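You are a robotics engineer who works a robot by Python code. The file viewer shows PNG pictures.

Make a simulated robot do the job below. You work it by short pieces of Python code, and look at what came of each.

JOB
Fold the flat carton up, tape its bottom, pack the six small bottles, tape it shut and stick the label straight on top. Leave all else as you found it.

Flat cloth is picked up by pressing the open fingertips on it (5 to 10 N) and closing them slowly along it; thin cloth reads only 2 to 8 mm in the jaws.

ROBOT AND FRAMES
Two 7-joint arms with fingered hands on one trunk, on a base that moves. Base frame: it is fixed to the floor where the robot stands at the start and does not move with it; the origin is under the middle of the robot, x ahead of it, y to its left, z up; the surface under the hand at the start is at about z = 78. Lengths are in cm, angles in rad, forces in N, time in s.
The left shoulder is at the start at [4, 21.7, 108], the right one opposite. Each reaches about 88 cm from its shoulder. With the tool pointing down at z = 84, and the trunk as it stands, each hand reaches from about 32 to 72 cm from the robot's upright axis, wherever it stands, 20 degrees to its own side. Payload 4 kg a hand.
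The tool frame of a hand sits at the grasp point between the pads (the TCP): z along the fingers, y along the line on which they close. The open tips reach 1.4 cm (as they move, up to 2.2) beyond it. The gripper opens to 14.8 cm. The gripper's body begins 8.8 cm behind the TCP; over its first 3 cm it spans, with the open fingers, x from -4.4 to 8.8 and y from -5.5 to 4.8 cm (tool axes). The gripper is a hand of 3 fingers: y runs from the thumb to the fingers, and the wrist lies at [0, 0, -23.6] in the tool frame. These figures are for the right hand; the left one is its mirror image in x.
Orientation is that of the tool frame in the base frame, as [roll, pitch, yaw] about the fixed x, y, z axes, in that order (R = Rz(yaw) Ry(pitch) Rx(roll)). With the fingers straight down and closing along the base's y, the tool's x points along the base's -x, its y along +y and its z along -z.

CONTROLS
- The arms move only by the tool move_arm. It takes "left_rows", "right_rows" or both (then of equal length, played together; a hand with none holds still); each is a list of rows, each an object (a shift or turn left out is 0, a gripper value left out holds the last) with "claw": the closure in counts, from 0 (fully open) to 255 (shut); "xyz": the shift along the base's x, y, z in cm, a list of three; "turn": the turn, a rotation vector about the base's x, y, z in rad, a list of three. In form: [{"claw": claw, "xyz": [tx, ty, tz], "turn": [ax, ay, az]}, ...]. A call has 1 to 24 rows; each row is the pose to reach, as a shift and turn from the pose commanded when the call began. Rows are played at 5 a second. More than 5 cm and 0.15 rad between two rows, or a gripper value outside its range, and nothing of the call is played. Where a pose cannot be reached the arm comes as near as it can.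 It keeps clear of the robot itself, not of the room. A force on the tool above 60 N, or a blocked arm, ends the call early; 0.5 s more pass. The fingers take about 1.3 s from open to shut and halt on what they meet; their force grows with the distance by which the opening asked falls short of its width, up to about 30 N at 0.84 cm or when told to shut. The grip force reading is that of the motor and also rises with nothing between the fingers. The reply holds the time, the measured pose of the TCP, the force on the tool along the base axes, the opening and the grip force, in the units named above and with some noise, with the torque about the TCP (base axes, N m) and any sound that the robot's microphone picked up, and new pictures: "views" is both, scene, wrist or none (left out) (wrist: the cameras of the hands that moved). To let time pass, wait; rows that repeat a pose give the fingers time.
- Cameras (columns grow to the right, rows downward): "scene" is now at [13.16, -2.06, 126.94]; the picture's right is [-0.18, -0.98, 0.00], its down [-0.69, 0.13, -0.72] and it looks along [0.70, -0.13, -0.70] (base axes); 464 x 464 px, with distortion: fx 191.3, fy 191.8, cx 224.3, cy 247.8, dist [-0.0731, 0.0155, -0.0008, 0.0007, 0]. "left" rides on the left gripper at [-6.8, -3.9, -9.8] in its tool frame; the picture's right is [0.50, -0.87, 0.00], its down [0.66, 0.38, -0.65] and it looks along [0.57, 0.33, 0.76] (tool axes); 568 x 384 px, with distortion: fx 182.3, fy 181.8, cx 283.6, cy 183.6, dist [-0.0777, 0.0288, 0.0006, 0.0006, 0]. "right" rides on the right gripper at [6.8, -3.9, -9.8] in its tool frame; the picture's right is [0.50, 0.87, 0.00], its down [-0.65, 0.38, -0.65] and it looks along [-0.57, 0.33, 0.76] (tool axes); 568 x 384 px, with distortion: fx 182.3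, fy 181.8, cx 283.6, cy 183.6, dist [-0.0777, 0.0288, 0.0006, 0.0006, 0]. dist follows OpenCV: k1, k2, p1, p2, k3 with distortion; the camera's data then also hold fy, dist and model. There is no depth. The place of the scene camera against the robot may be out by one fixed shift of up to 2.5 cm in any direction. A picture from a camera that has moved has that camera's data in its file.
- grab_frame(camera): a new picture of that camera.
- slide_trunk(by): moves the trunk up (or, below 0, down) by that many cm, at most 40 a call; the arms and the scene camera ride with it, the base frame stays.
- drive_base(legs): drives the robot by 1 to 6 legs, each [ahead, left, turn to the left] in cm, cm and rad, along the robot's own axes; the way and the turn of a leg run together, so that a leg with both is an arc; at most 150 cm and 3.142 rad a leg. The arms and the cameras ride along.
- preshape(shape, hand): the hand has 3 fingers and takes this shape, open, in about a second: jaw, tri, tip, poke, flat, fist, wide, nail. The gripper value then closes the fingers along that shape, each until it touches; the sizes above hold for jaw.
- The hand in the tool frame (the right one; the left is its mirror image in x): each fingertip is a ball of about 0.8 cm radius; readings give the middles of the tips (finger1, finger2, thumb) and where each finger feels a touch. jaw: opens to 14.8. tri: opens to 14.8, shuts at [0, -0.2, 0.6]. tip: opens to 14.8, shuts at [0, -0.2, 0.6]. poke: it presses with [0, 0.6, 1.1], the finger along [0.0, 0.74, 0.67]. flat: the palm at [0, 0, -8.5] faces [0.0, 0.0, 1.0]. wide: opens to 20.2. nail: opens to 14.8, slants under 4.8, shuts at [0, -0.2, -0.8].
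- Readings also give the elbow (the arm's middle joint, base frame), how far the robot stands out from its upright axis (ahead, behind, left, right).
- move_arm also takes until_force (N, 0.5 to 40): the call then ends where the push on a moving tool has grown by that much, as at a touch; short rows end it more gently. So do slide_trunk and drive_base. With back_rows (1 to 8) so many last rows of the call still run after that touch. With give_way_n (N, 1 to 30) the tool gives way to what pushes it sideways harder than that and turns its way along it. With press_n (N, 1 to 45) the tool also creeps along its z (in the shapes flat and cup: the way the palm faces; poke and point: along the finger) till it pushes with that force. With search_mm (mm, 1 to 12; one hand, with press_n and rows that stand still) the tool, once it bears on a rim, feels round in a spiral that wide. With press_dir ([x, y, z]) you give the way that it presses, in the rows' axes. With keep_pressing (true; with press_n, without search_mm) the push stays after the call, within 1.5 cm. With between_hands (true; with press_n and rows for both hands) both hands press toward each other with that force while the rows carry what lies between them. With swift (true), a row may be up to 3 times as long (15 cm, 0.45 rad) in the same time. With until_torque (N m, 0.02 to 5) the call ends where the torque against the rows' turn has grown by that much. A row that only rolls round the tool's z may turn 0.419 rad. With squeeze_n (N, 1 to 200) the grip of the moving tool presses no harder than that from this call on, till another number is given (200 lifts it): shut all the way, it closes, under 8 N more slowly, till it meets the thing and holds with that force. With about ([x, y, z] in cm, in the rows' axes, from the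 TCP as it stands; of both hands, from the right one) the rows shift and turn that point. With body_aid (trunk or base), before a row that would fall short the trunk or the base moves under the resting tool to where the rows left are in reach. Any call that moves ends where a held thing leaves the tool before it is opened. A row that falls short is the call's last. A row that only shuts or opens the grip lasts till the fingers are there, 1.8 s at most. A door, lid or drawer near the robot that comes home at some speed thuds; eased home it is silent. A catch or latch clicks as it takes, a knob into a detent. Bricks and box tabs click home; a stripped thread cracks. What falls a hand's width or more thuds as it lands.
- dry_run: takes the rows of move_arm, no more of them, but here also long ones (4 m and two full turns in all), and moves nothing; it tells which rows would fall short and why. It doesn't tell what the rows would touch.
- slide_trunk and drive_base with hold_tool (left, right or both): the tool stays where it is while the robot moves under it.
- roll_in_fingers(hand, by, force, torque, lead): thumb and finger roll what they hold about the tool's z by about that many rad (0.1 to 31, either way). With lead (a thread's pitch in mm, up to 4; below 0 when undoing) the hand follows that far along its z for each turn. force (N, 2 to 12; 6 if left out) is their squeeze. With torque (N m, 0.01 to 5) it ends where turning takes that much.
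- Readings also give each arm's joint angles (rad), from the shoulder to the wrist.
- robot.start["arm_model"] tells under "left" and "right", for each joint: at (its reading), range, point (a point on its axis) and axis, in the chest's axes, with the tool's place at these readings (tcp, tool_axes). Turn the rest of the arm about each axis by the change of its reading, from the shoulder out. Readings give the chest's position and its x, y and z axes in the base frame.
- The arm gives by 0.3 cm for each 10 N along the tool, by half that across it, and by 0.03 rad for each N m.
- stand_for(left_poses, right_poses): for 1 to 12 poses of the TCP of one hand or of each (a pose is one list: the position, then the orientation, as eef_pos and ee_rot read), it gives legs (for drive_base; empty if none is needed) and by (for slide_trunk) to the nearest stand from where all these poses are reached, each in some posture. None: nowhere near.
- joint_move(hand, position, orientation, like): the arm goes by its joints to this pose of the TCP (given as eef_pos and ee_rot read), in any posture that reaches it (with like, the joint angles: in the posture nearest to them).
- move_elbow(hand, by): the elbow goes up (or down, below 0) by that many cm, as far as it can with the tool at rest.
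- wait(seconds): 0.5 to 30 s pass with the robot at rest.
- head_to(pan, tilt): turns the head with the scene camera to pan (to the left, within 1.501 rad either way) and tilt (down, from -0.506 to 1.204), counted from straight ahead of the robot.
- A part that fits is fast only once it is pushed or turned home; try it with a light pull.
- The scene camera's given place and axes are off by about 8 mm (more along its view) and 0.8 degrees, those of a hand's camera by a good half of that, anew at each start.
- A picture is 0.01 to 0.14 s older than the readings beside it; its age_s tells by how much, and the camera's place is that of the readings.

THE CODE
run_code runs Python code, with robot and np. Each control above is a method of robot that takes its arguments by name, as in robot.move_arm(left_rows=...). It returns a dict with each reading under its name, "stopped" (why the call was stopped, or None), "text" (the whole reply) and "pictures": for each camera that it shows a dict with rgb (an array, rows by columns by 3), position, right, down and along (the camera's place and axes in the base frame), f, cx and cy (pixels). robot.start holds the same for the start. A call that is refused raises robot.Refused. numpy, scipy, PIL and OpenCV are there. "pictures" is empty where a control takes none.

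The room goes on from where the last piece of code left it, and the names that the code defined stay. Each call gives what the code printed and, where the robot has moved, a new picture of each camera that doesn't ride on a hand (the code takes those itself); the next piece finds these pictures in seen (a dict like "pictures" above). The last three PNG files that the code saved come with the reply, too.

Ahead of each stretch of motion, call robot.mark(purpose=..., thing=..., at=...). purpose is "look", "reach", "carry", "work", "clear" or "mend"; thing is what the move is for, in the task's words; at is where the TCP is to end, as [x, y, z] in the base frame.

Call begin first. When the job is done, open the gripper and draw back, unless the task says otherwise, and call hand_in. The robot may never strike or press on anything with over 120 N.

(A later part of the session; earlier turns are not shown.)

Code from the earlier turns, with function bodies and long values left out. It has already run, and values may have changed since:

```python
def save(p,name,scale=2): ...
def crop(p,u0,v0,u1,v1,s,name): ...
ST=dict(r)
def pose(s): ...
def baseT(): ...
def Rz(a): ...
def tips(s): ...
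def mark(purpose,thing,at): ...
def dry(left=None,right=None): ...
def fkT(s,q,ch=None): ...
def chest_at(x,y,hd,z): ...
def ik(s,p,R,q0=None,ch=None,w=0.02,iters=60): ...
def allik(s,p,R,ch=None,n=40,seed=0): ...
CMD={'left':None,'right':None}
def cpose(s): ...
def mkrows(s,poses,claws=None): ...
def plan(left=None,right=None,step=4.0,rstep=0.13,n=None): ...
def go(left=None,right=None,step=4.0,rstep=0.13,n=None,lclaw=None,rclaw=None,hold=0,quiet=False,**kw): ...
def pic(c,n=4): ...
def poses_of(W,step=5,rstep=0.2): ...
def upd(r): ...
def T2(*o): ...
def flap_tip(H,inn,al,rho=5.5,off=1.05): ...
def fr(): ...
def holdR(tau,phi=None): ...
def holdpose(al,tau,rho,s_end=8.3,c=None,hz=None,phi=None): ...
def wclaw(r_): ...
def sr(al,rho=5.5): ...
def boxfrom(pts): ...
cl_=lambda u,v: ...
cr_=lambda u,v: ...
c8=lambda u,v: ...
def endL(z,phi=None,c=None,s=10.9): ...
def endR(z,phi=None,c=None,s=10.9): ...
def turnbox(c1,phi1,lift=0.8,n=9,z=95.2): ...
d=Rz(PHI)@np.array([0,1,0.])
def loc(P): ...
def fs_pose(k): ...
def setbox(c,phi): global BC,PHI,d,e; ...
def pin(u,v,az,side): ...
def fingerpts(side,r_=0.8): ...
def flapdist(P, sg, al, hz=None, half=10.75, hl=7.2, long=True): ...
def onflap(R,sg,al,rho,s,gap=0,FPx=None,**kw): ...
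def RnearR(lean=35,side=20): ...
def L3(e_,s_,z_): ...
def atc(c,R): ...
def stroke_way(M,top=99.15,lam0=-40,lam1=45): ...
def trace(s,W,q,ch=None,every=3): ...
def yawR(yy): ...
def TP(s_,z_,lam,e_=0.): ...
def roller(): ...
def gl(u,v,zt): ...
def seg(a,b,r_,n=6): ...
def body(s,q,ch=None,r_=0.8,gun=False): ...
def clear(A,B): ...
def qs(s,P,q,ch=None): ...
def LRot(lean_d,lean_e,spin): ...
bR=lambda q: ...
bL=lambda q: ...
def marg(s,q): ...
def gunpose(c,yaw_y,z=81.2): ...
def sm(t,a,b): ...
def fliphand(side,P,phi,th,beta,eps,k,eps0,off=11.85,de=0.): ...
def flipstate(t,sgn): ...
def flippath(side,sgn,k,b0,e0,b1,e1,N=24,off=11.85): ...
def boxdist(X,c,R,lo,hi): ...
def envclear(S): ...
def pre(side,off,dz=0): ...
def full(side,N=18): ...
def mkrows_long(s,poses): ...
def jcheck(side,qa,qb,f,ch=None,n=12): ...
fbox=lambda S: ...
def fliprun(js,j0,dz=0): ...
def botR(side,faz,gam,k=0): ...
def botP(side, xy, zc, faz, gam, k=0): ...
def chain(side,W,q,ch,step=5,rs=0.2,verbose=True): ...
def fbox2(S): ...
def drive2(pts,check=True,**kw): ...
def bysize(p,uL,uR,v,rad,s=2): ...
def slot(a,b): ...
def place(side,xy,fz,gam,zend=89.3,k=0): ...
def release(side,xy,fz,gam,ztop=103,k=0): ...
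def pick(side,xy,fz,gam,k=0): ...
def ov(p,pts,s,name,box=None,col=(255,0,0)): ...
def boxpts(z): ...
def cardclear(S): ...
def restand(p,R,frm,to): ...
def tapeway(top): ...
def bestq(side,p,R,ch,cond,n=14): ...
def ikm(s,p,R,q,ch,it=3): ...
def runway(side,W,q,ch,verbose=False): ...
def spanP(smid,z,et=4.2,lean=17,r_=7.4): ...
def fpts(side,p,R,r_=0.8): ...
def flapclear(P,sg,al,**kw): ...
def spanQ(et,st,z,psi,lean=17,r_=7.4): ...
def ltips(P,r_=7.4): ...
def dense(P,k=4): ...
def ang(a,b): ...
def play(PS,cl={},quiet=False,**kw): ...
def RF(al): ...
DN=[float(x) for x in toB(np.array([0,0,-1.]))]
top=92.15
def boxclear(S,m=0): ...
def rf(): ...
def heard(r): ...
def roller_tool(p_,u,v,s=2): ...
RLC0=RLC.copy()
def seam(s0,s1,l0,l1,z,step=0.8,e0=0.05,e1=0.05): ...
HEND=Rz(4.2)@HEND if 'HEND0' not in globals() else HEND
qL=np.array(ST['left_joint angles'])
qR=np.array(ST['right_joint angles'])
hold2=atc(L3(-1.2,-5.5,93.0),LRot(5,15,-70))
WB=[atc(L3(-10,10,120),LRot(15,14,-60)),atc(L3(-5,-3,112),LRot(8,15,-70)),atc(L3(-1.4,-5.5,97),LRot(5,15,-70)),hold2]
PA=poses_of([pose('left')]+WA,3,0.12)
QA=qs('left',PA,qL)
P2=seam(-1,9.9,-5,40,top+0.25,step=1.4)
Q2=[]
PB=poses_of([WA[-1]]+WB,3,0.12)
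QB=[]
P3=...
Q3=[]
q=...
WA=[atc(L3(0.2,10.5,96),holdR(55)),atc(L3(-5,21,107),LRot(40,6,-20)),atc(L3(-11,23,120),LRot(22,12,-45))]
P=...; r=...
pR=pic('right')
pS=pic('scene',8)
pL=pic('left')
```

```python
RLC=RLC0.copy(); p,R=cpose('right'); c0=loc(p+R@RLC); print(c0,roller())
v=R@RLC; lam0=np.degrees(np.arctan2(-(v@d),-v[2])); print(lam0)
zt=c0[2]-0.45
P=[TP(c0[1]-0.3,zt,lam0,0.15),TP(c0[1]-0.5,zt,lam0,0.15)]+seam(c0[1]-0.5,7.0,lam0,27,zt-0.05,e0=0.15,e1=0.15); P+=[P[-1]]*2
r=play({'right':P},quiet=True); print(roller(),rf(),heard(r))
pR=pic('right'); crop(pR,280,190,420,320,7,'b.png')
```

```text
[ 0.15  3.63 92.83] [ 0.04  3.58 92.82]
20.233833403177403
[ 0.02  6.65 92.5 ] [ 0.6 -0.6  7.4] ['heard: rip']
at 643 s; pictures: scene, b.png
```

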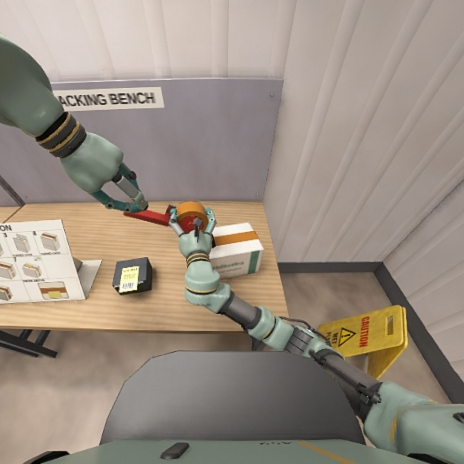

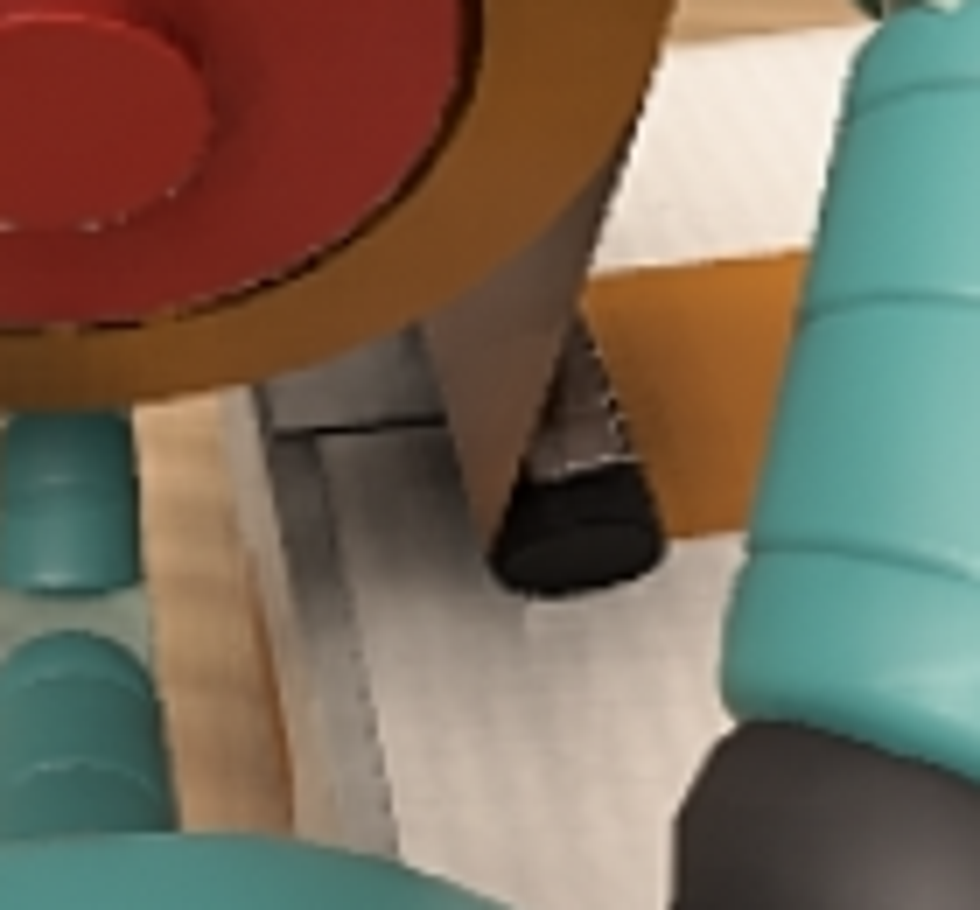

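```python
zt=cpose('right')[0][2]+(cpose('right')[1]@RLC)[2]; print(zt)
CMD['left']=None
WB=[atc(L3(-10,10,121),LRot(15,14,-60)),atc(L3(-5,-3,113),LRot(8,15,-70)),atc(L3(-1.4,-5.5,97),LRot(5,15,-70)),atc(L3(-1.2,-5.5,93.6),LRot(5,15,-70))]
PS,N=plan(left=WB,step=3.2)
P=seam(7.0,10.2,27,36,zt-0.08,step=0.6,e0=0.15,e1=0.2); P+=[P[-1]]*(N+2-len(P)); PL=PS['left']+[PS['left'][-1]]*2
QL=qs('left',PL,np.array(ST['left_joint angles'])); QR=qs('right',P,np.array(ST['right_joint angles']))
cc=[float(clear(bL(a),bR(b))[0]) for a,b in zip(QL,QR)]; print(cc)
t=robot.dry_run(left_rows=mkrows('left',PL),right_rows=mkrows('right',P))['text']; print(t)
if min(cc)>2.5 and 'every row' in t:
    mark('work','tape',P[-1][0])
    r=play({'left':PL,'right':P}); print(roller(),rf(),heard(r),[loc(t) for t in tips('left')])
    pR=pic('right'); crop(pR,280,190,420,320,7,'b.png')
```

```text
92.33
[6.3, 4.6, 4.7, 6.1, 7.2, 8.8, 9.8, 10.9, 11.7, 11.4, 10.1, 9.6, 9.4, 8.4, 6.5, 4.3, 4.3, 4.3]
every row is in reach
left fingertips at the last pose, as now bent (base frame): [[63.9, -28.6, 93.8], [63.6, -29.6, 93.7], [64.5, -29.3, 94.0]]
right fingertips at the last pose, as now bent (base frame): [[57.9, -12.1, 105.5], [56.0, -7.8, 96.9], [53.8, -3.1, 105.6]]
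  > left_mean force: [0.28, -0.37, -0.06]
  > right_mean force: [0.03, -0.39, 5.24]
  > right_touch: [[4.46, 2.55, 0.7], [-4.57, 2.7, 0.68], [-0.02, -5.4, 0.59]]
  > heard: rip
  > stops so far: 1
left p [ 56.28 -42.37  94.34] z [ 0.27 -0.03 -0.96] y [-0.85  0.47 -0.25] F [-0.01 -0.51  0.7 ] M [-0.   -0.01 -0.01] gap 0.0 grip 30.3
    q [ 1.63 -0.07 -1.97  1.06 -1.93  1.31  0.32] elbow [ 34.34 -19.51 125.27]
right p [ 52.33 -19.69 103.06] z [0.98 0.22 0.  ] y [ 0.19 -0.85 -0.49] F [0.65 0.16 5.4 ] M [-0.78 -0.26 -0.02] gap 10.12 grip 30.1
    q [ 0.62 -0.13 -1.14  1.59 -0.48 -1.29 -2.68] elbow [ 19.57 -50.37  95.39]
[ 0.19  9.92 92.83] [ 0.1 -0.4  9.4] ['heard: rip'] [array([-1.29, -4.74, 93.77]), array([-1.98, -5.55, 93.65]), array([-0.98, -5.71, 94.02])]
at 648 s; pictures: scene, b.png
```

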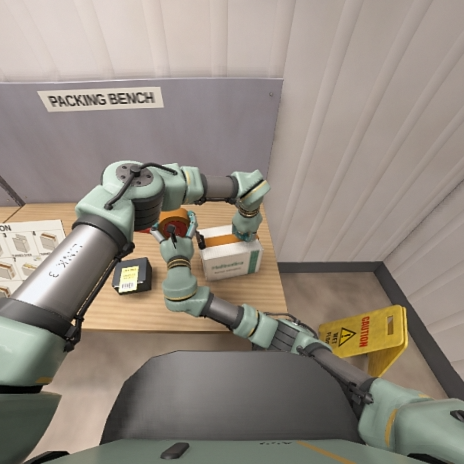

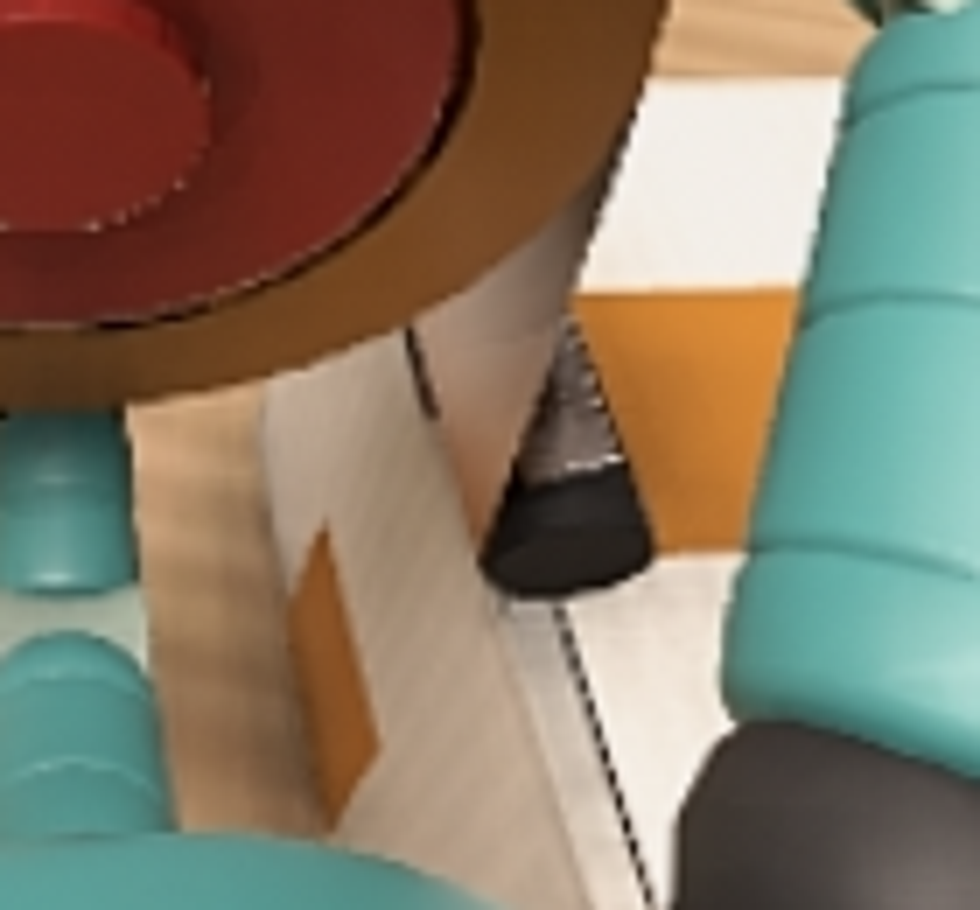

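```python
CMD['left']=None
r=upd(robot.move_arm(left_rows=[{}]*6,press_n=16,press_dir=DN,keep_pressing=True)); print(fr()[0].round(1),[loc(t) for t in tips('left')],r['stopped'])
P=[TP(s_,z_,l_,0.2) for s_,z_,l_ in [(10.65,92.25,37),(11.05,92.15,37),(11.3,91.85,37),(11.4,91.4,36),(11.4,90.8,35),(11.4,90.2,33)]]; P+=[P[-1]]*2
r=play({'right':P},quiet=True); print(roller(),rf(),fr()[0].round(1),heard(r))
pR=pic('right'); crop(pR,280,190,420,320,7,'b.png')
```

```text
[-1.7  1.1  9.6] [array([-1.19, -4.73, 93.26]), array([-1.84, -5.47, 93.14]), array([-1.01, -5.57, 93.43])] None
[ 0.01 11.5  90.24] [0.2 0.8 0.3] [-4.   1.2 16.1] []
at 651 s; pictures: scene, b.png
```

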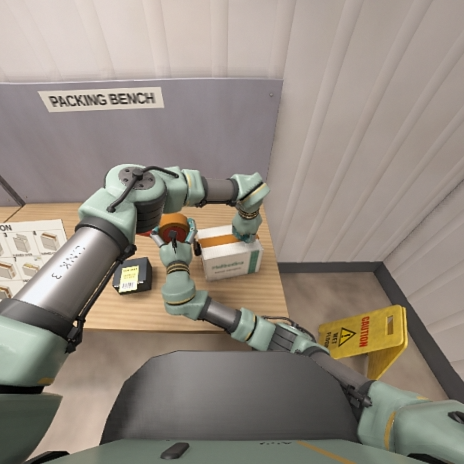

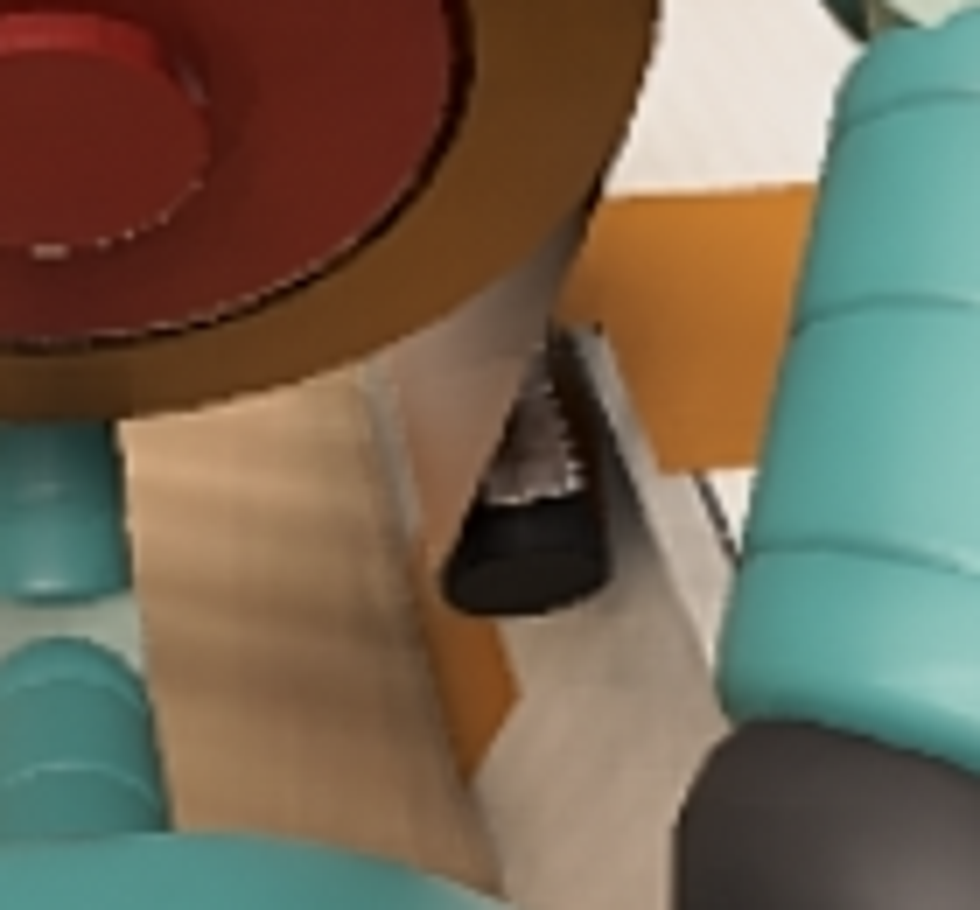

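```python
P=[TP(s_,z_,l_,0.15) for s_,z_,l_ in [(11.0,90.2,35),(10.65,90.3,37),(10.65,90.8,38),(10.65,91.3,39),(10.65,91.6,40)]]; P+=[P[-1]]*2
r=play({'right':P},quiet=True); print(roller(),rf(),fr()[0].round(1),heard(r))
pR=pic('right'); crop(pR,280,190,420,320,7,'b.png')
```

```text
[-0.3  11.25 91.45] [-0.1  7.1 -0.7] [-3.2 -0.5 15.6] ['heard: rip']
at 653 s; pictures: scene, b.png
```

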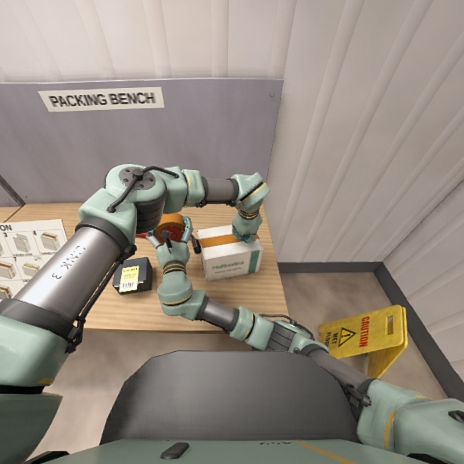

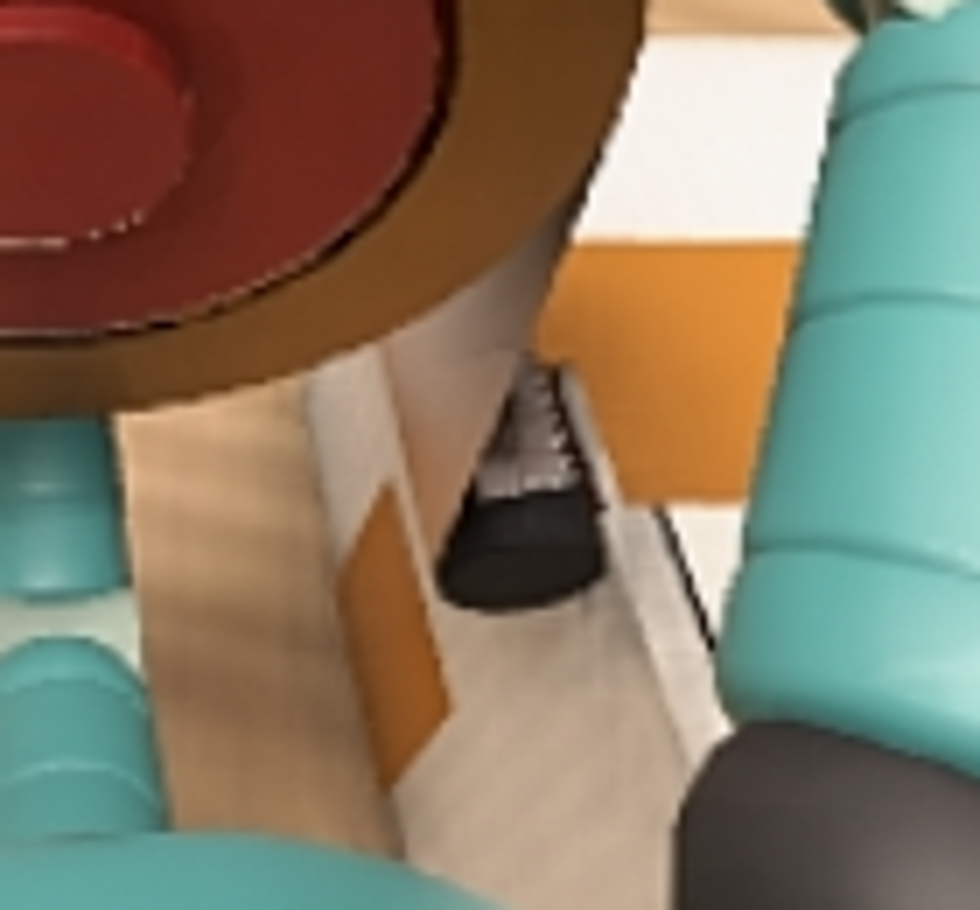

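```python
P=[TP(10.65,z_,l_,0.3) for z_,l_ in zip(np.linspace(90.9,86.6,7),np.linspace(39,30,7))]; P+=[P[-1]]*2
r=play({'right':P},quiet=True); print(roller(),rf(),fr()[0].round(1),heard(r))
pR=pic('right'); crop(pR,280,190,420,320,7,'b.png')
```

```text
[ 0.07 11.39 86.55] [-0.3  8.2  1.1] [-3.  -0.1 15.4] ['heard: rip']
at 656 s; pictures: scene, b.png
```

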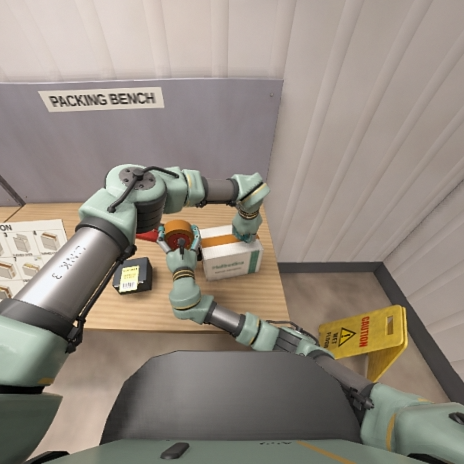

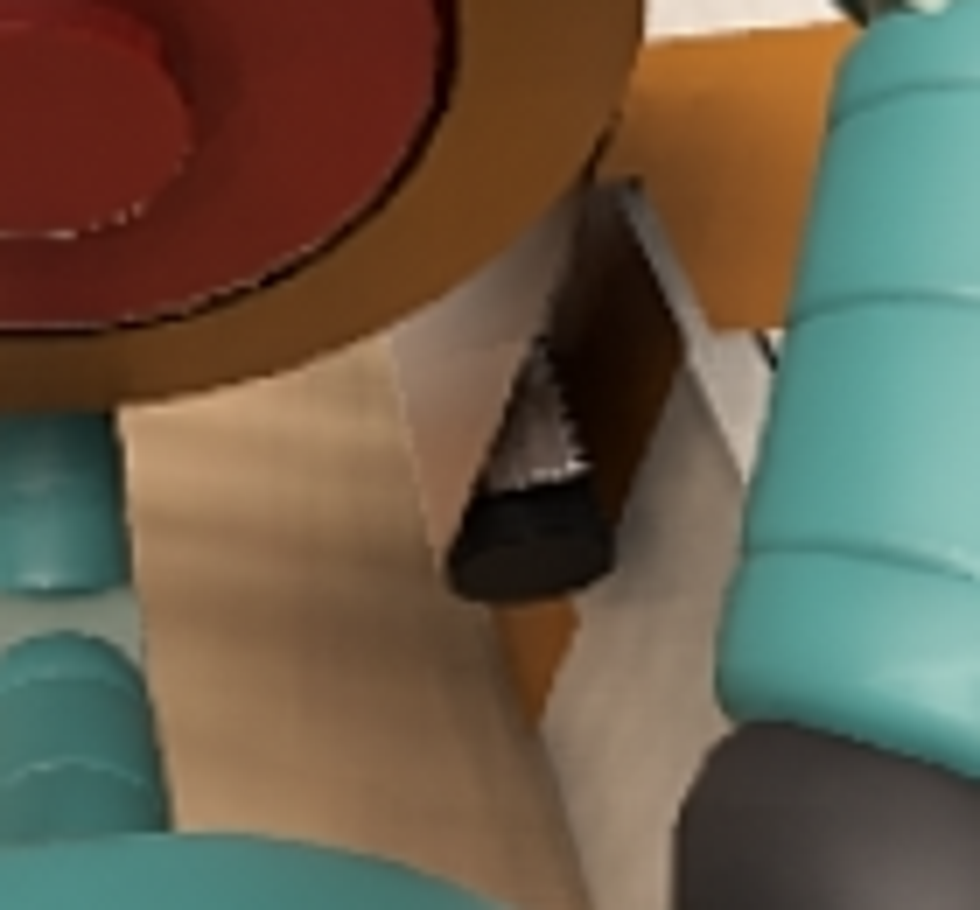

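```python
P=[TP(10.7,86.55,l_,0.3) for l_ in (26,22,18,14,11,8,6)]; P+=[P[-1]]*2
r=play({'right':P},quiet=True); print(roller(),rf(),fr()[0].round(1),heard(r))
pR=pic('right'); crop(pR,280,190,420,320,7,'b.png')
```

```text
right off target by [-0.4   0.68  0.36]
[ 0.05 11.97 86.87] [-0.2 11.7  2.6] [-2.7 -0.9 14.9] ['heard: snap']
at 658 s; pictures: scene, b.png
```

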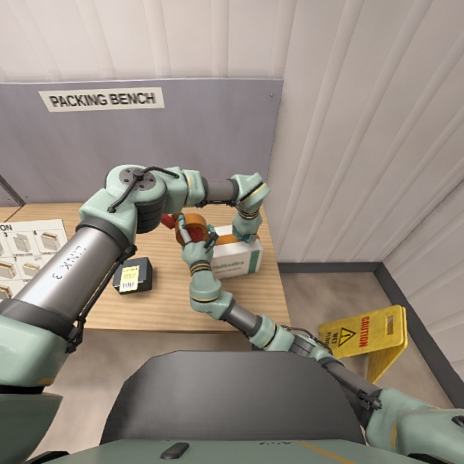

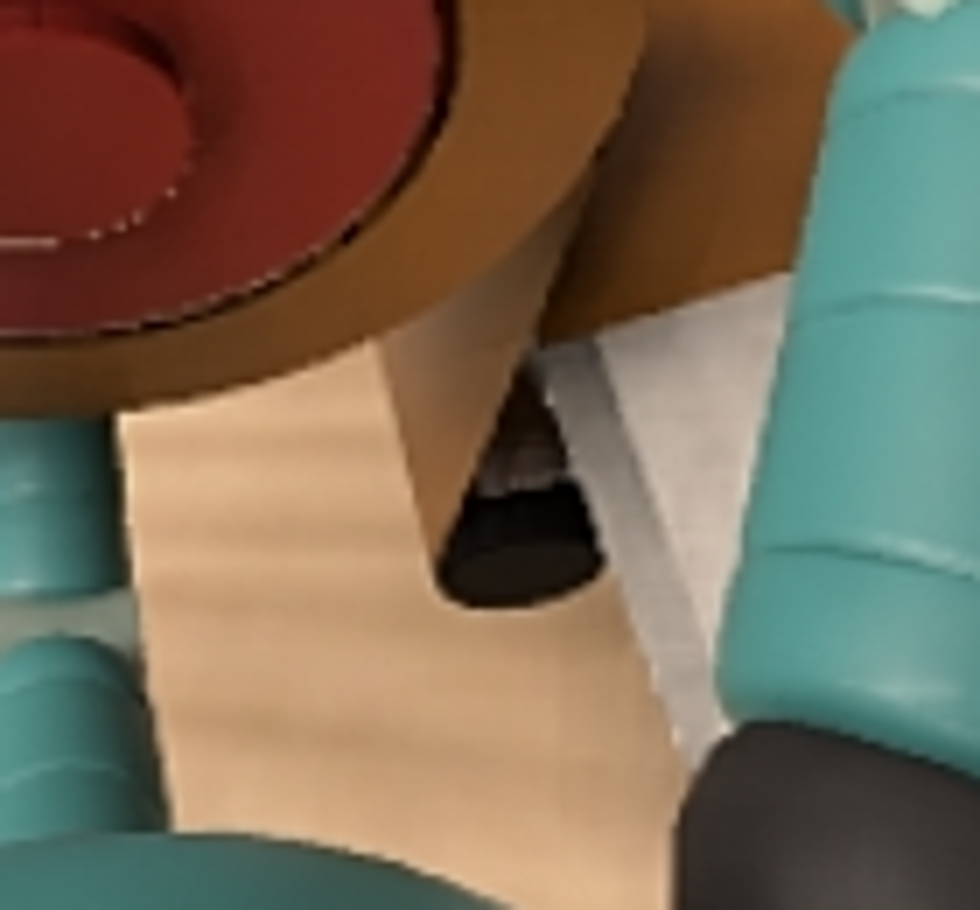

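```python
qL=np.array(ST['left_joint angles']); qR=np.array(ST['right_joint angles']); print(qR)
WRb=[TP(13.2,87,12,0.2),TP(15.5,89.5,20,0)]
WLb=[atc(L3(-1.4,-5.5,97),LRot(5,15,-70)),atc(L3(-5,-3,114),LRot(8,15,-70)),atc(L3(-12,12,123),LRot(15,14,-60)),(np.array([33,0,122.]),LRot(15,14,-50))]
PS,N=plan(left=WLb,step=4); PL=PS['left']; P=poses_of([cpose('right')]+WRb,1.2,0.06)[1:]; P+=[P[-1]]*(N-len(P))
QL=qs('left',PL,qL); QR=qs('right',P,qR); print(N,[float(clear(bL(a),bR(b))[0]) for a,b in zip(QL,QR)]); print(QL[-1].round(2))
print(robot.dry_run(left_rows=mkrows('left',PL),right_rows=mkrows('right',P))['text'])
GT=np.array([80.1,52.85,81.2])
for st in [(2,60,58,124),(2,64,55,124),(2,56,60,124),(2,66,50,122)]:
    ch=chest_at(*st); print(st)
    for ya in (5,):
        S=sorted([s_ for s_ in allik('right',GT,yawR(ya),ch,n=40)],key=lambda s_:-s_[2])
        for br in (1,-1):
            for s_ in [x for x in S if x[0][5]*br>0][:2]: print('  ',ya,s_[0].round(2),s_[1].round(0),round(s_[2],2),'card',round(cardclear(body('right',s_[0],ch,5.7,True)),1))
```

```text
[ 0.5  -0.04 -1.    1.63 -0.58 -1.06 -2.2 ]
18 [5.3, 7.1, 9.5, 11.4, 12.8, 13.2, 12.0, 10.6, 9.7, 9.6, 9.3, 9.0, 9.4, 10.9, 13.1, 14.2, 14.1, 14.8]
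[ 2.45  1.31 -1.89  2.04 -1.81  1.94 -0.02]
every row is in reach
left fingertips at the last pose, as now bent (base frame): [[32.1, 7.4, 120.4], [32.1, 6.4, 120.5], [32.8, 7.0, 120.7]]
right fingertips at the last pose, as now bent (base frame): [[57.1, -10.6, 102.7], [54.1, -4.3, 95.9], [53.1, -2.2, 105.8]]
(2, 60, 58, 124)
   5 [0.68 0.63 0.99 0.87 2.12 2.14 2.19] [ 52.  55. 103.] 0.72 card -4.8
   5 [1.32 0.61 2.09 0.87 1.1  1.37 2.16] [ 56.  63. 116.] 0.48 card 6.0
   5 [ 0.56  1.23 -0.76  0.87  1.89 -1.5   0.89] [ 56.  42. 113.] 0.84 card 3.0
   5 [ 0.98  0.54  1.51  0.87 -0.36 -1.85  0.1 ] [ 54.  61. 108.] 0.84 card -1.8
(2, 64, 55, 124)
   5 [0.67 0.66 0.93 0.83 2.2  2.12 2.19] [ 52.  56. 104.] 0.66 card -4.9
   5 [1.3  0.62 2.07 0.83 1.11 1.39 2.13] [ 56.  63. 115.] 0.49 card 5.8
   5 [ 0.45  0.87  0.34  0.83  1.21 -2.03  0.8 ] [ 53.  48. 105.] 0.79 card -5.4
   5 [ 0.96  0.56  1.47  0.83 -0.32 -1.86  0.08] [ 54.  62. 108.] 0.79 card -1.6
(2, 56, 60, 124)
   5 [0.73 0.59 1.05 0.88 2.03 2.12 2.21] [ 52.  55. 104.] 0.74 card -5.0
   5 [0.61 0.65 0.83 0.88 2.29 2.18 2.32] [ 52.  52. 103.] 0.58 card -4.8
   5 [ 0.96  0.52  1.45  0.88 -0.3  -1.88  0.18] [ 53.  60. 107.] 0.85 card -2.8
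   5 [ 1.03  0.52  1.58  0.88 -0.5  -1.78  0.09] [ 54.  61. 109.] 0.85 card -1.3
(2, 66, 50, 122)
   5 [0.74 0.64 0.79 0.8  2.22 2.15 2.19] [ 52.  56. 103.] 0.64 card -4.7
   5 [1.35 0.56 2.03 0.8  1.06 1.42 2.14] [ 56.  63. 115.] 0.54 card 4.8
   5 [ 0.89  0.56  1.12  0.8   0.09 -2.04  0.3 ] [ 53.  59. 105.] 0.77 card -4.1
   5 [ 0.59  0.86  0.2   0.8   1.23 -2.07  0.81] [ 52.  49. 104.] 0.77 card -5.5
at 658 s; pictures: scene
```

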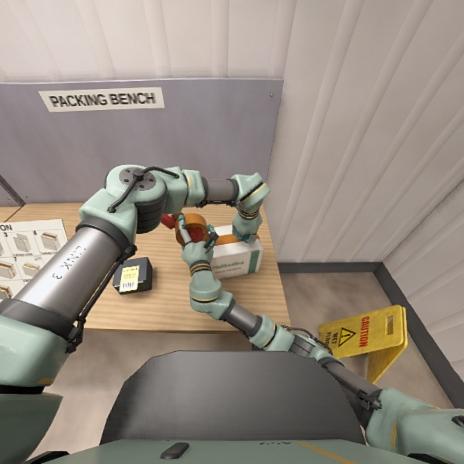

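```python
mark('clear','tape gun',P[-1][0])
CMD['left']=None
PS,N=plan(left=WLb,step=4); PL=PS['left']; P=poses_of([cpose('right')]+WRb,1.2,0.06)[1:]; P+=[P[-1]]*(N-len(P))
r=play({'left':PL,'right':P}); print(roller(),heard(r))
pR=pic('right'); save(pR,'b.png'); pS=pic('scene',8); crop(pS,190,200,280,290,10,'a.png'); pL=pic('left'); save(pL,'c.png')
```

```text
left off target by [ 0.07 -0.03 -0.94]
  > right_touch: [[4.27, 2.77, 0.71], [-4.72, 2.85, 0.7], [-0.07, -5.16, 0.73]]
  > stops so far: 1
left p [ 33.07  -0.03 121.06] z [ 0.28 -0.2  -0.94] y [-0.94  0.13 -0.31] F [ 1.36  0.11 -0.1 ] M [ 0.01 -0.02  0.01] gap 0.0 grip 30.0
    q [ 2.41  1.34 -1.85  2.07 -1.83  1.95 -0.01] elbow [  6.31  20.59 132.18]
right p [ 51.71 -17.71 101.5 ] z [ 0.98  0.22 -0.01] y [ 0.15 -0.67 -0.73] F [-0.25  0.26 -4.4 ] M [-0.08  0.01  0.  ] gap 10.16 grip 30.1
    q [ 0.56 -0.2  -1.1   1.51 -0.59 -1.21 -2.4 ] elbow [ 17.55 -48.1   94.91]
[-0.07 15.34 89.45] []
at 663 s; pictures: scene, b.png, a.png, c.png
```

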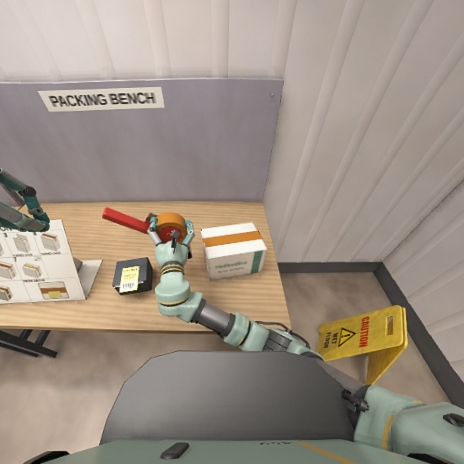

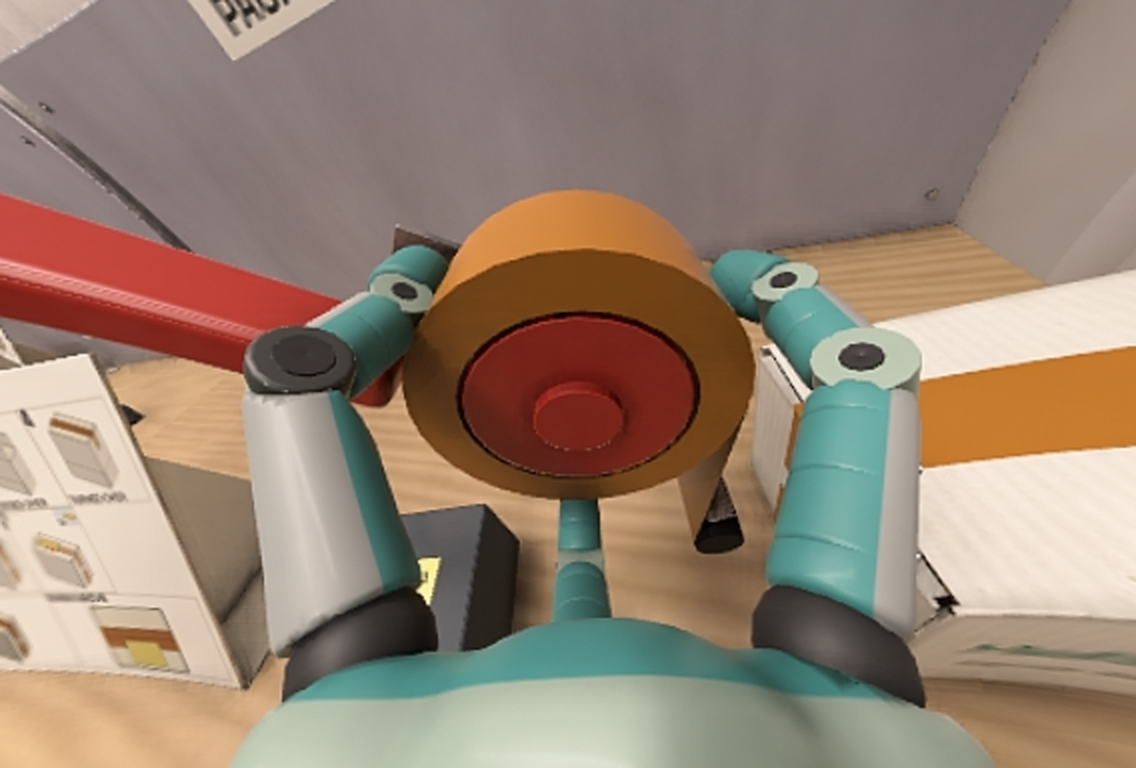

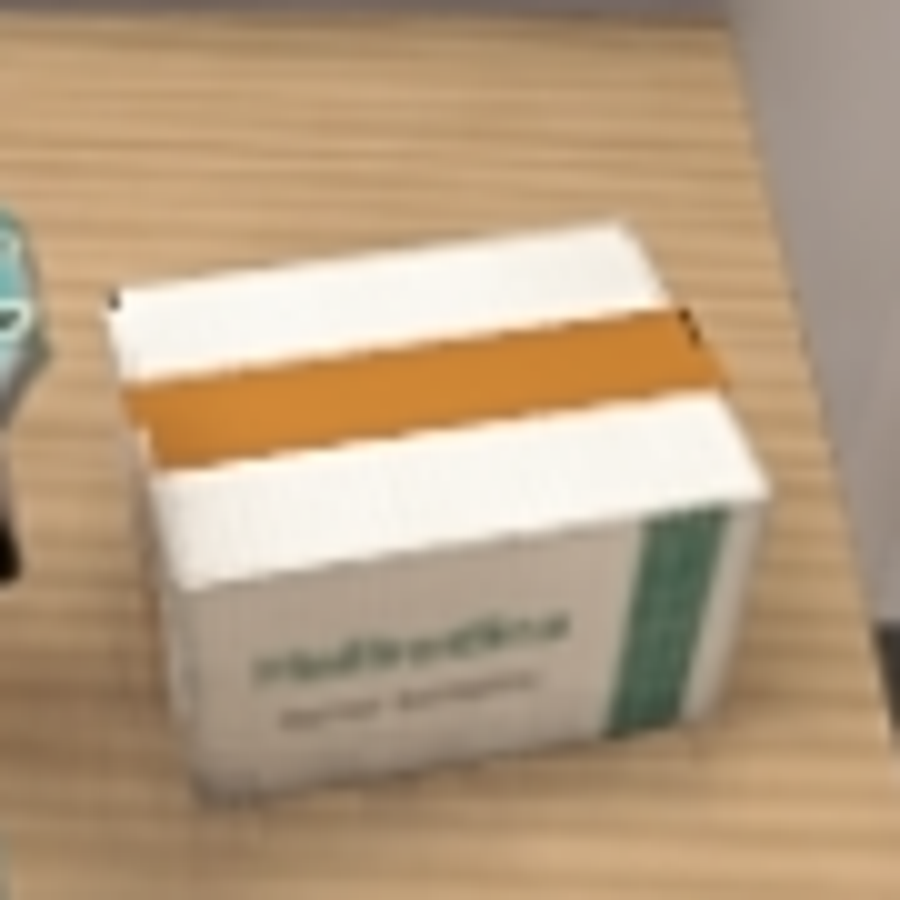

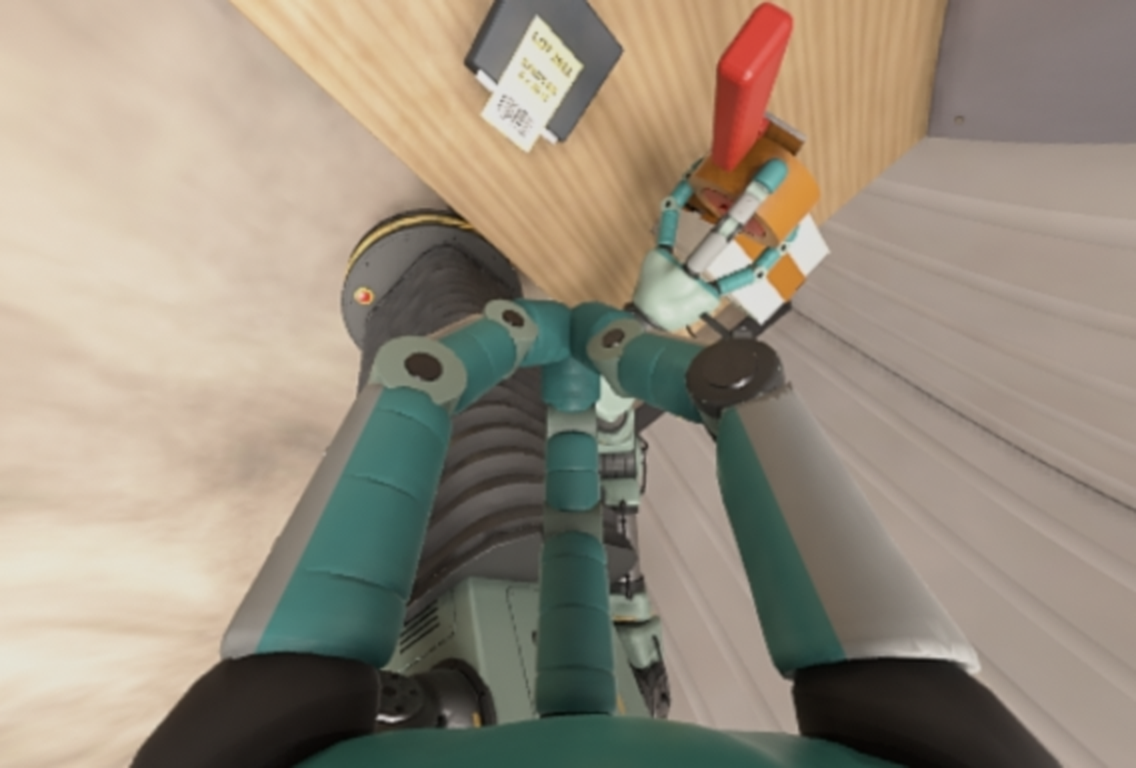

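```python
b=baseT(); now=(b[0],b[1],np.degrees(b[2])); fin=(1.8,62,56); chF=chest_at(*fin,124)
qR=np.array(ST['right_joint angles'])
for ya in (5,-5):
    S=[s_ for s_ in allik('right',GT,yawR(ya),chF,n=150,seed=1) if s_[0][2]<0 and s_[1][2]>113]
    for br in (1,-1):
        for s_ in sorted([x for x in S if x[0][5]*br>0],key=lambda s_:-s_[2])[:3]: print('  ',ya,s_[0].round(2),s_[1].round(0),round(s_[2],2),'card',round(cardclear(body('right',s_[0],chF,5.7,True)),1))
up=TP(14,99.5,12,0); qu=runway('right',[pose('right'),up],qR,None,True)[0]
for cp,ya in [((44,-62,113),-50),((44,-62,113),-80),((46,-50,113),-80)]:
    cp=np.array(cp,float); S=[s_ for s_ in allik('right',cp,yawR(ya),None,n=80,seed=1) if s_[0][2]<0]
    print(cp,ya,'->',restand(cp,yawR(ya),now,fin)[0].round(0))
    for br in (1,-1):
        for s_ in sorted([x for x in S if x[0][5]*br>0],key=lambda s_:np.abs(s_[0]-qu).sum()-2*s_[2])[:3]: print('  ',s_[0].round(2),s_[1].round(0),round(s_[2],2))
```

```text
5 [ 0.68  1.23 -0.92  0.83  1.93 -1.47  0.83] [ 56.  43. 114.] 0.79 card 3.4
   5 [ 0.79  1.25 -1.15  0.83  2.02 -1.4   0.8 ] [ 56.  43. 115.] 0.79 card 4.6
   5 [ 0.65  1.22 -0.86  0.83  1.91 -1.49  0.84] [ 55.  43. 114.] 0.79 card 3.0
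   -5 [ 1.1   1.26 -1.7   0.83 -1.61  1.25 -2.93] [ 57.  44. 118.] 0.07 card 7.2
   -5 [ 1.18  1.26 -1.84  0.83 -1.52  1.21 -2.93] [ 57.  45. 118.] 0.07 card 7.8
   -5 [ 1.25  1.25 -1.97  0.83 -1.45  1.18 -2.93] [ 57.  45. 119.] 0.07 card 8.4
   -5 [ 0.71  1.23 -0.98  0.83  1.96 -1.45  1.  ] [ 56.  43. 114.] 0.79 card 3.8
   -5 [ 0.74  1.24 -1.05  0.83  1.99 -1.43  0.99] [ 56.  43. 115.] 0.79 card 4.2
   -5 [ 0.68  1.23 -0.92  0.83  1.94 -1.47  1.01] [ 56.  43. 114.] 0.79 card 3.4
    0 [ -0.45  16.66 112.03] [ 0.78 -0.12 -1.11  1.76 -0.18 -1.51 -2.31] elb [ 24. -50. 100.] 0.24
[ 44. -62. 113.] -50 -> [ 51.  89. 113.]
   [ 1.91  0.8  -1.71  1.67 -2.    2.03 -2.08] [ 24. -81. 133.] 0.83
   [ 1.97  0.79 -1.8   1.67 -1.92  1.95 -2.05] [ 24. -81. 135.] 0.77
   [ 2.    0.78 -1.84  1.67 -1.89  1.92 -2.04] [ 23. -81. 135.] 0.72
   [ 1.92  0.79 -1.71  1.67  2.5  -2.03  2.41] [ 24. -81. 134.] 0.36
   [ 2.    0.78 -1.84  1.67  2.5  -1.92  2.34] [ 23. -81. 135.] 0.37
   [ 1.79  0.8  -1.51  1.67  2.53 -2.2   2.54] [ 25. -81. 131.] 0.34
[ 44. -62. 113.] -80 -> [ 51.  89. 113.]
   [ 2.02  0.78 -1.87  1.67 -1.86  1.9  -1.51] [ 23. -81. 136.] 0.69
   [ 2.02  0.78 -1.88  1.67 -1.86  1.89 -1.51] [ 23. -81. 136.] 0.69
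   [ 1.75  0.8  -1.46  1.67 -2.23  2.26 -1.66] [ 25. -81. 130.] 0.61
   [ 1.5   0.74 -1.05  1.67  2.8  -2.79 -2.74] [ 27. -80. 124.] 0.07
   [ 1.49  0.73 -1.04  1.67  2.82 -2.82 -2.71] [ 27. -80. 124.] 0.04
   [ 2.22  0.7  -2.21  1.67  2.53 -1.63  2.64] [ 22. -79. 141.] 0.33
[ 46. -50. 113.] -80 -> [ 42.  98. 113.]
   [ 1.88  0.51 -1.67  1.57 -1.96  1.99 -1.36] [ 30. -72. 134.] 0.88
   [ 1.78  0.51 -1.51  1.57 -2.13  2.14 -1.42] [ 30. -73. 132.] 0.72
   [ 2.02  0.48 -1.9   1.57 -1.72  1.77 -1.3 ] [ 28. -72. 138.] 0.66
   [ 1.51  0.44 -1.06  1.57  2.77 -2.83 -2.53] [ 32. -70. 124.] 0.03
   [ 2.2   0.4  -2.21  1.57  2.61 -1.5   2.71] [ 27. -69. 143.] 0.25
   [ 2.21  0.39 -2.24  1.57  2.62 -1.48  2.69] [ 27. -69. 144.] 0.24
at 663 s; pictures: none, as the robot has not moved
```

```python
qL=np.array(ST['left_joint angles'])
def pathinfo(qa,qb,n=10):
    for t in np.linspace(0,1,n+1):
        q=qa+(qb-qa)*t; P_,R_,pts,_=fkT('right',q,None); S=bR(q)
        G=S[0][-22:]
        print('  ',P_.round(0),R_[:,2].round(1),'handle',(P_+R_@HEND).round(0),'roller',(P_+R_@RLC).round(0),'box %.0f card %.0f left %.0f'%(boxclear(S),cardclear(S),clear(bL(qL),S)[0]))
cp=np.array([46,-58,113.])
for q0,ya in [(np.array([1.95,0.7,-1.8,1.65,-1.9,1.95,-1.7]),-70),(np.array([1.9,0.7,-1.7,1.65,2.5,-2.0,1.5]),-10)]:
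    qb=ik('right',cp,yawR(ya),q0,None)[0]; print(qb.round(2)); pathinfo(qu,qb)
for fin in [(1.8,56,58),(1.8,52,62)]:
    chF=chest_at(*fin,124)
    q,ep,er,pts=ik('right',GT,yawR(-4),np.array([1.25,1.25,-1.97,0.83,-1.45,1.18,-2.8]),chF); print(fin,q.round(2),ep,pts[3].round(0),cardclear(body('right',q,chF,5.7,True)))
```

```text
[ 1.95  0.67 -1.78  1.59 -1.91  1.94 -1.66]
   [ 52. -21. 112.] [1.  0.2 0. ] handle [ 50.  -6. 124.] roller [ 53. -23.  99.] box 5 card 30 left 13
   [ 52. -18. 118.] [0.9 0.4 0.2] handle [ 44.  -5. 130.] roller [ 57. -19. 106.] box 13 card 32 left 8
   [ 50. -15. 122.] [0.7 0.6 0.4] handle [ 37.  -5. 132.] roller [ 57. -15. 111.] box 19 card 31 left 4
   [ 47. -13. 123.] [0.4 0.8 0.4] handle [ 31.  -6. 130.] roller [ 55. -12. 113.] box 20 card 28 left 2
   [ 44. -12. 122.] [0.2 1.  0.2] handle [ 26.  -8. 126.] roller [ 53. -12. 112.] box 21 card 28 left 4
   [ 43. -14. 118.] [ 0.1  1.  -0.1] handle [ 24. -12. 121.] roller [ 52. -15. 109.] box 17 card 31 left 8
   [ 44. -19. 113.] [ 0.   0.9 -0.4] handle [ 25. -18. 116.] roller [ 52. -22. 105.] box 10 card 36 left 15
   [ 45. -27. 110.] [ 0.   0.8 -0.7] handle [ 27. -24. 113.] roller [ 53. -33. 102.] box 7 card 41 left 21
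   [ 47. -37. 109.] [ 0.   0.5 -0.9] handle [ 29. -30. 112.] roller [ 53. -47. 103.] box 8 card 50 left 28
   [ 47. -48. 110.] [ 0.   0.2 -1. ] handle [ 32. -36. 111.] roller [ 51. -60. 107.] box 14 card 57 left 29
   [ 46. -58. 113.] [-0. -0. -1.] handle [ 35. -42. 113.] roller [ 45. -71. 113.] box 19 card 61 left 29
[ 1.94  0.67 -1.76  1.59  2.49 -1.96  1.7 ]
   [ 52. -21. 112.] [1.  0.2 0. ] handle [ 50.  -6. 124.] roller [ 53. -23.  99.] box 5 card 30 left 13
   [ 54. -21. 109.] [ 1.   0.3 -0.1] handle [ 54. -11. 125.] roller [ 52. -20.  97.] box 5 card 33 left 19
   [ 56. -23. 106.] [ 0.9  0.3 -0.3] handle [ 60. -18. 124.] roller [ 51. -19.  95.] box 5 card 34 left 23
   [ 57. -27. 104.] [ 0.9  0.2 -0.4] handle [ 66. -26. 121.] roller [ 51. -19.  96.] box 5 card 35 left 26
   [ 58. -31. 103.] [ 0.8  0.1 -0.6] handle [ 70. -37. 117.] roller [ 53. -21.  98.] box 4 card 37 left 29
   [ 58. -37. 102.] [ 0.7  0.1 -0.7] handle [ 69. -49. 112.] roller [ 56. -24. 101.] box 4 card 40 left 29
   [ 57. -42. 103.] [ 0.6 -0.  -0.8] handle [ 64. -60. 108.] roller [ 60. -30. 104.] box 6 card 45 left 29
   [ 56. -48. 104.] [ 0.4 -0.1 -0.9] handle [ 55. -67. 106.] roller [ 63. -38. 107.] box 7 card 54 left 29
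   [ 53. -52. 107.] [ 0.3 -0.1 -0.9] handle [ 44. -69. 105.] roller [ 64. -47. 109.] box 10 card 62 left 29
   [ 50. -56. 110.] [ 0.1 -0.1 -1. ] handle [ 34. -66. 108.] roller [ 62. -57. 111.] box 14 card 66 left 29
   [ 46. -58. 113.] [-0. -0. -1.] handle [ 27. -59. 113.] roller [ 57. -65. 113.] box 19 card 69 left 29
(1.8, 56, 58) [ 1.27  1.2  -1.97  0.84 -1.48  1.19 -2.85] 0.0010193807098776277 [ 58.  43. 118.] 8.217870871752602
(1.8, 52, 62) [ 1.27  1.24 -1.97  0.86 -1.48  1.18 -2.79] 0.00024027448737632198 [ 59.  41. 119.] 8.394571659540883
at 663 s; pictures: none, as the robot has not moved
```

```python
qb=ik('right',cp,yawR(-10),np.array([1.9,0.7,-1.7,1.65,2.5,-2.0,1.5]),None)[0]
WJ=[]
for t in np.linspace(0.1,1,10):
    P_,R_,_,_=fkT('right',qu+(qb-qu)*t,None); P_=P_.copy(); P_[2]=max(P_[2],111); P_[0]=min(P_[0],55); WJ.append((P_,R_))
WJ[-1]=(cp,yawR(-10))
W=[TP(15,96,16,0)]+WJ
PS,N=plan(right=W,step=4,rstep=0.14); print(N)
Q=[];q=np.array(ST['right_joint angles'])
for p,R in PS['right']:
    q,ep,er,_=ikm('right',p,R,q,None); Q.append(q)
print([round(boxclear(bR(q))) for q in Q],[marg('right',q) for q in Q],Q[-1].round(2))
t=robot.dry_run(right_rows=mkrows('right',PS['right'][:24]))['text']; print(t)
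```

```text
34
[2, 3, 4, 5, 6, 7, 8, 9, 9, 10, 11, 11, 12, 13, 13, 13, 13, 13, 13, 14, 14, 14, 14, 14, 14, 14, 15, 15, 15, 16, 16, 17, 18, 19] [0.23, 0.25, 0.27, 0.29, 0.31, 0.31, 0.32, 0.32, 0.32, 0.33, 0.33, 0.34, 0.35, 0.36, 0.38, 0.33, 0.26, 0.24, 0.3, 0.41, 0.51, 0.58, 0.63, 0.67, 0.7, 0.73, 0.76, 0.72, 0.66, 0.61, 0.55, 0.49, 0.43, 0.37] [ 1.9   0.68 -1.71  1.59  2.49 -2.    1.73]
every row is in reach
right fingertips at the last pose, as now bent (base frame): [[60.2, -32.4, 108.6], [69.0, -34.2, 112.7], [62.8, -41.8, 110.1]]
at 663 s; pictures: scene
```

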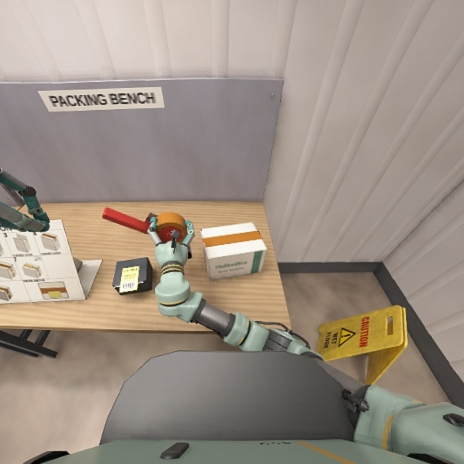

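```python
mark('carry','tape gun',GT)
r=play(PS); print(ST['stands out'])
pR=pic('right'); save(pR,'b.png'); pS=pic('scene',8); crop(pS,190,200,280,290,10,'a.png'); pL=pic('left'); save(pL,'c.png')
```

```text
> right_touch: [[4.36, 2.78, 0.76], [-4.73, 2.74, 0.68], [-0.09, -5.31, 0.6]]
  > stops so far: 1
right p [ 45.99 -57.96 113.03] z [-0. -0. -1.] y [ 0.98 -0.17 -0.  ] F [ 0.1  -0.02 -3.6 ] M [ 0.07 -0.07  0.01] gap 10.18 grip 29.7
    q [ 1.82  0.68 -1.55  1.6   2.53 -2.17  1.87] elbow [ 26.9  -78.39 131.38]
[58.1, 27.6, 63.7, 49.0]
at 672 s; pictures: scene, b.png, a.png, c.png
```

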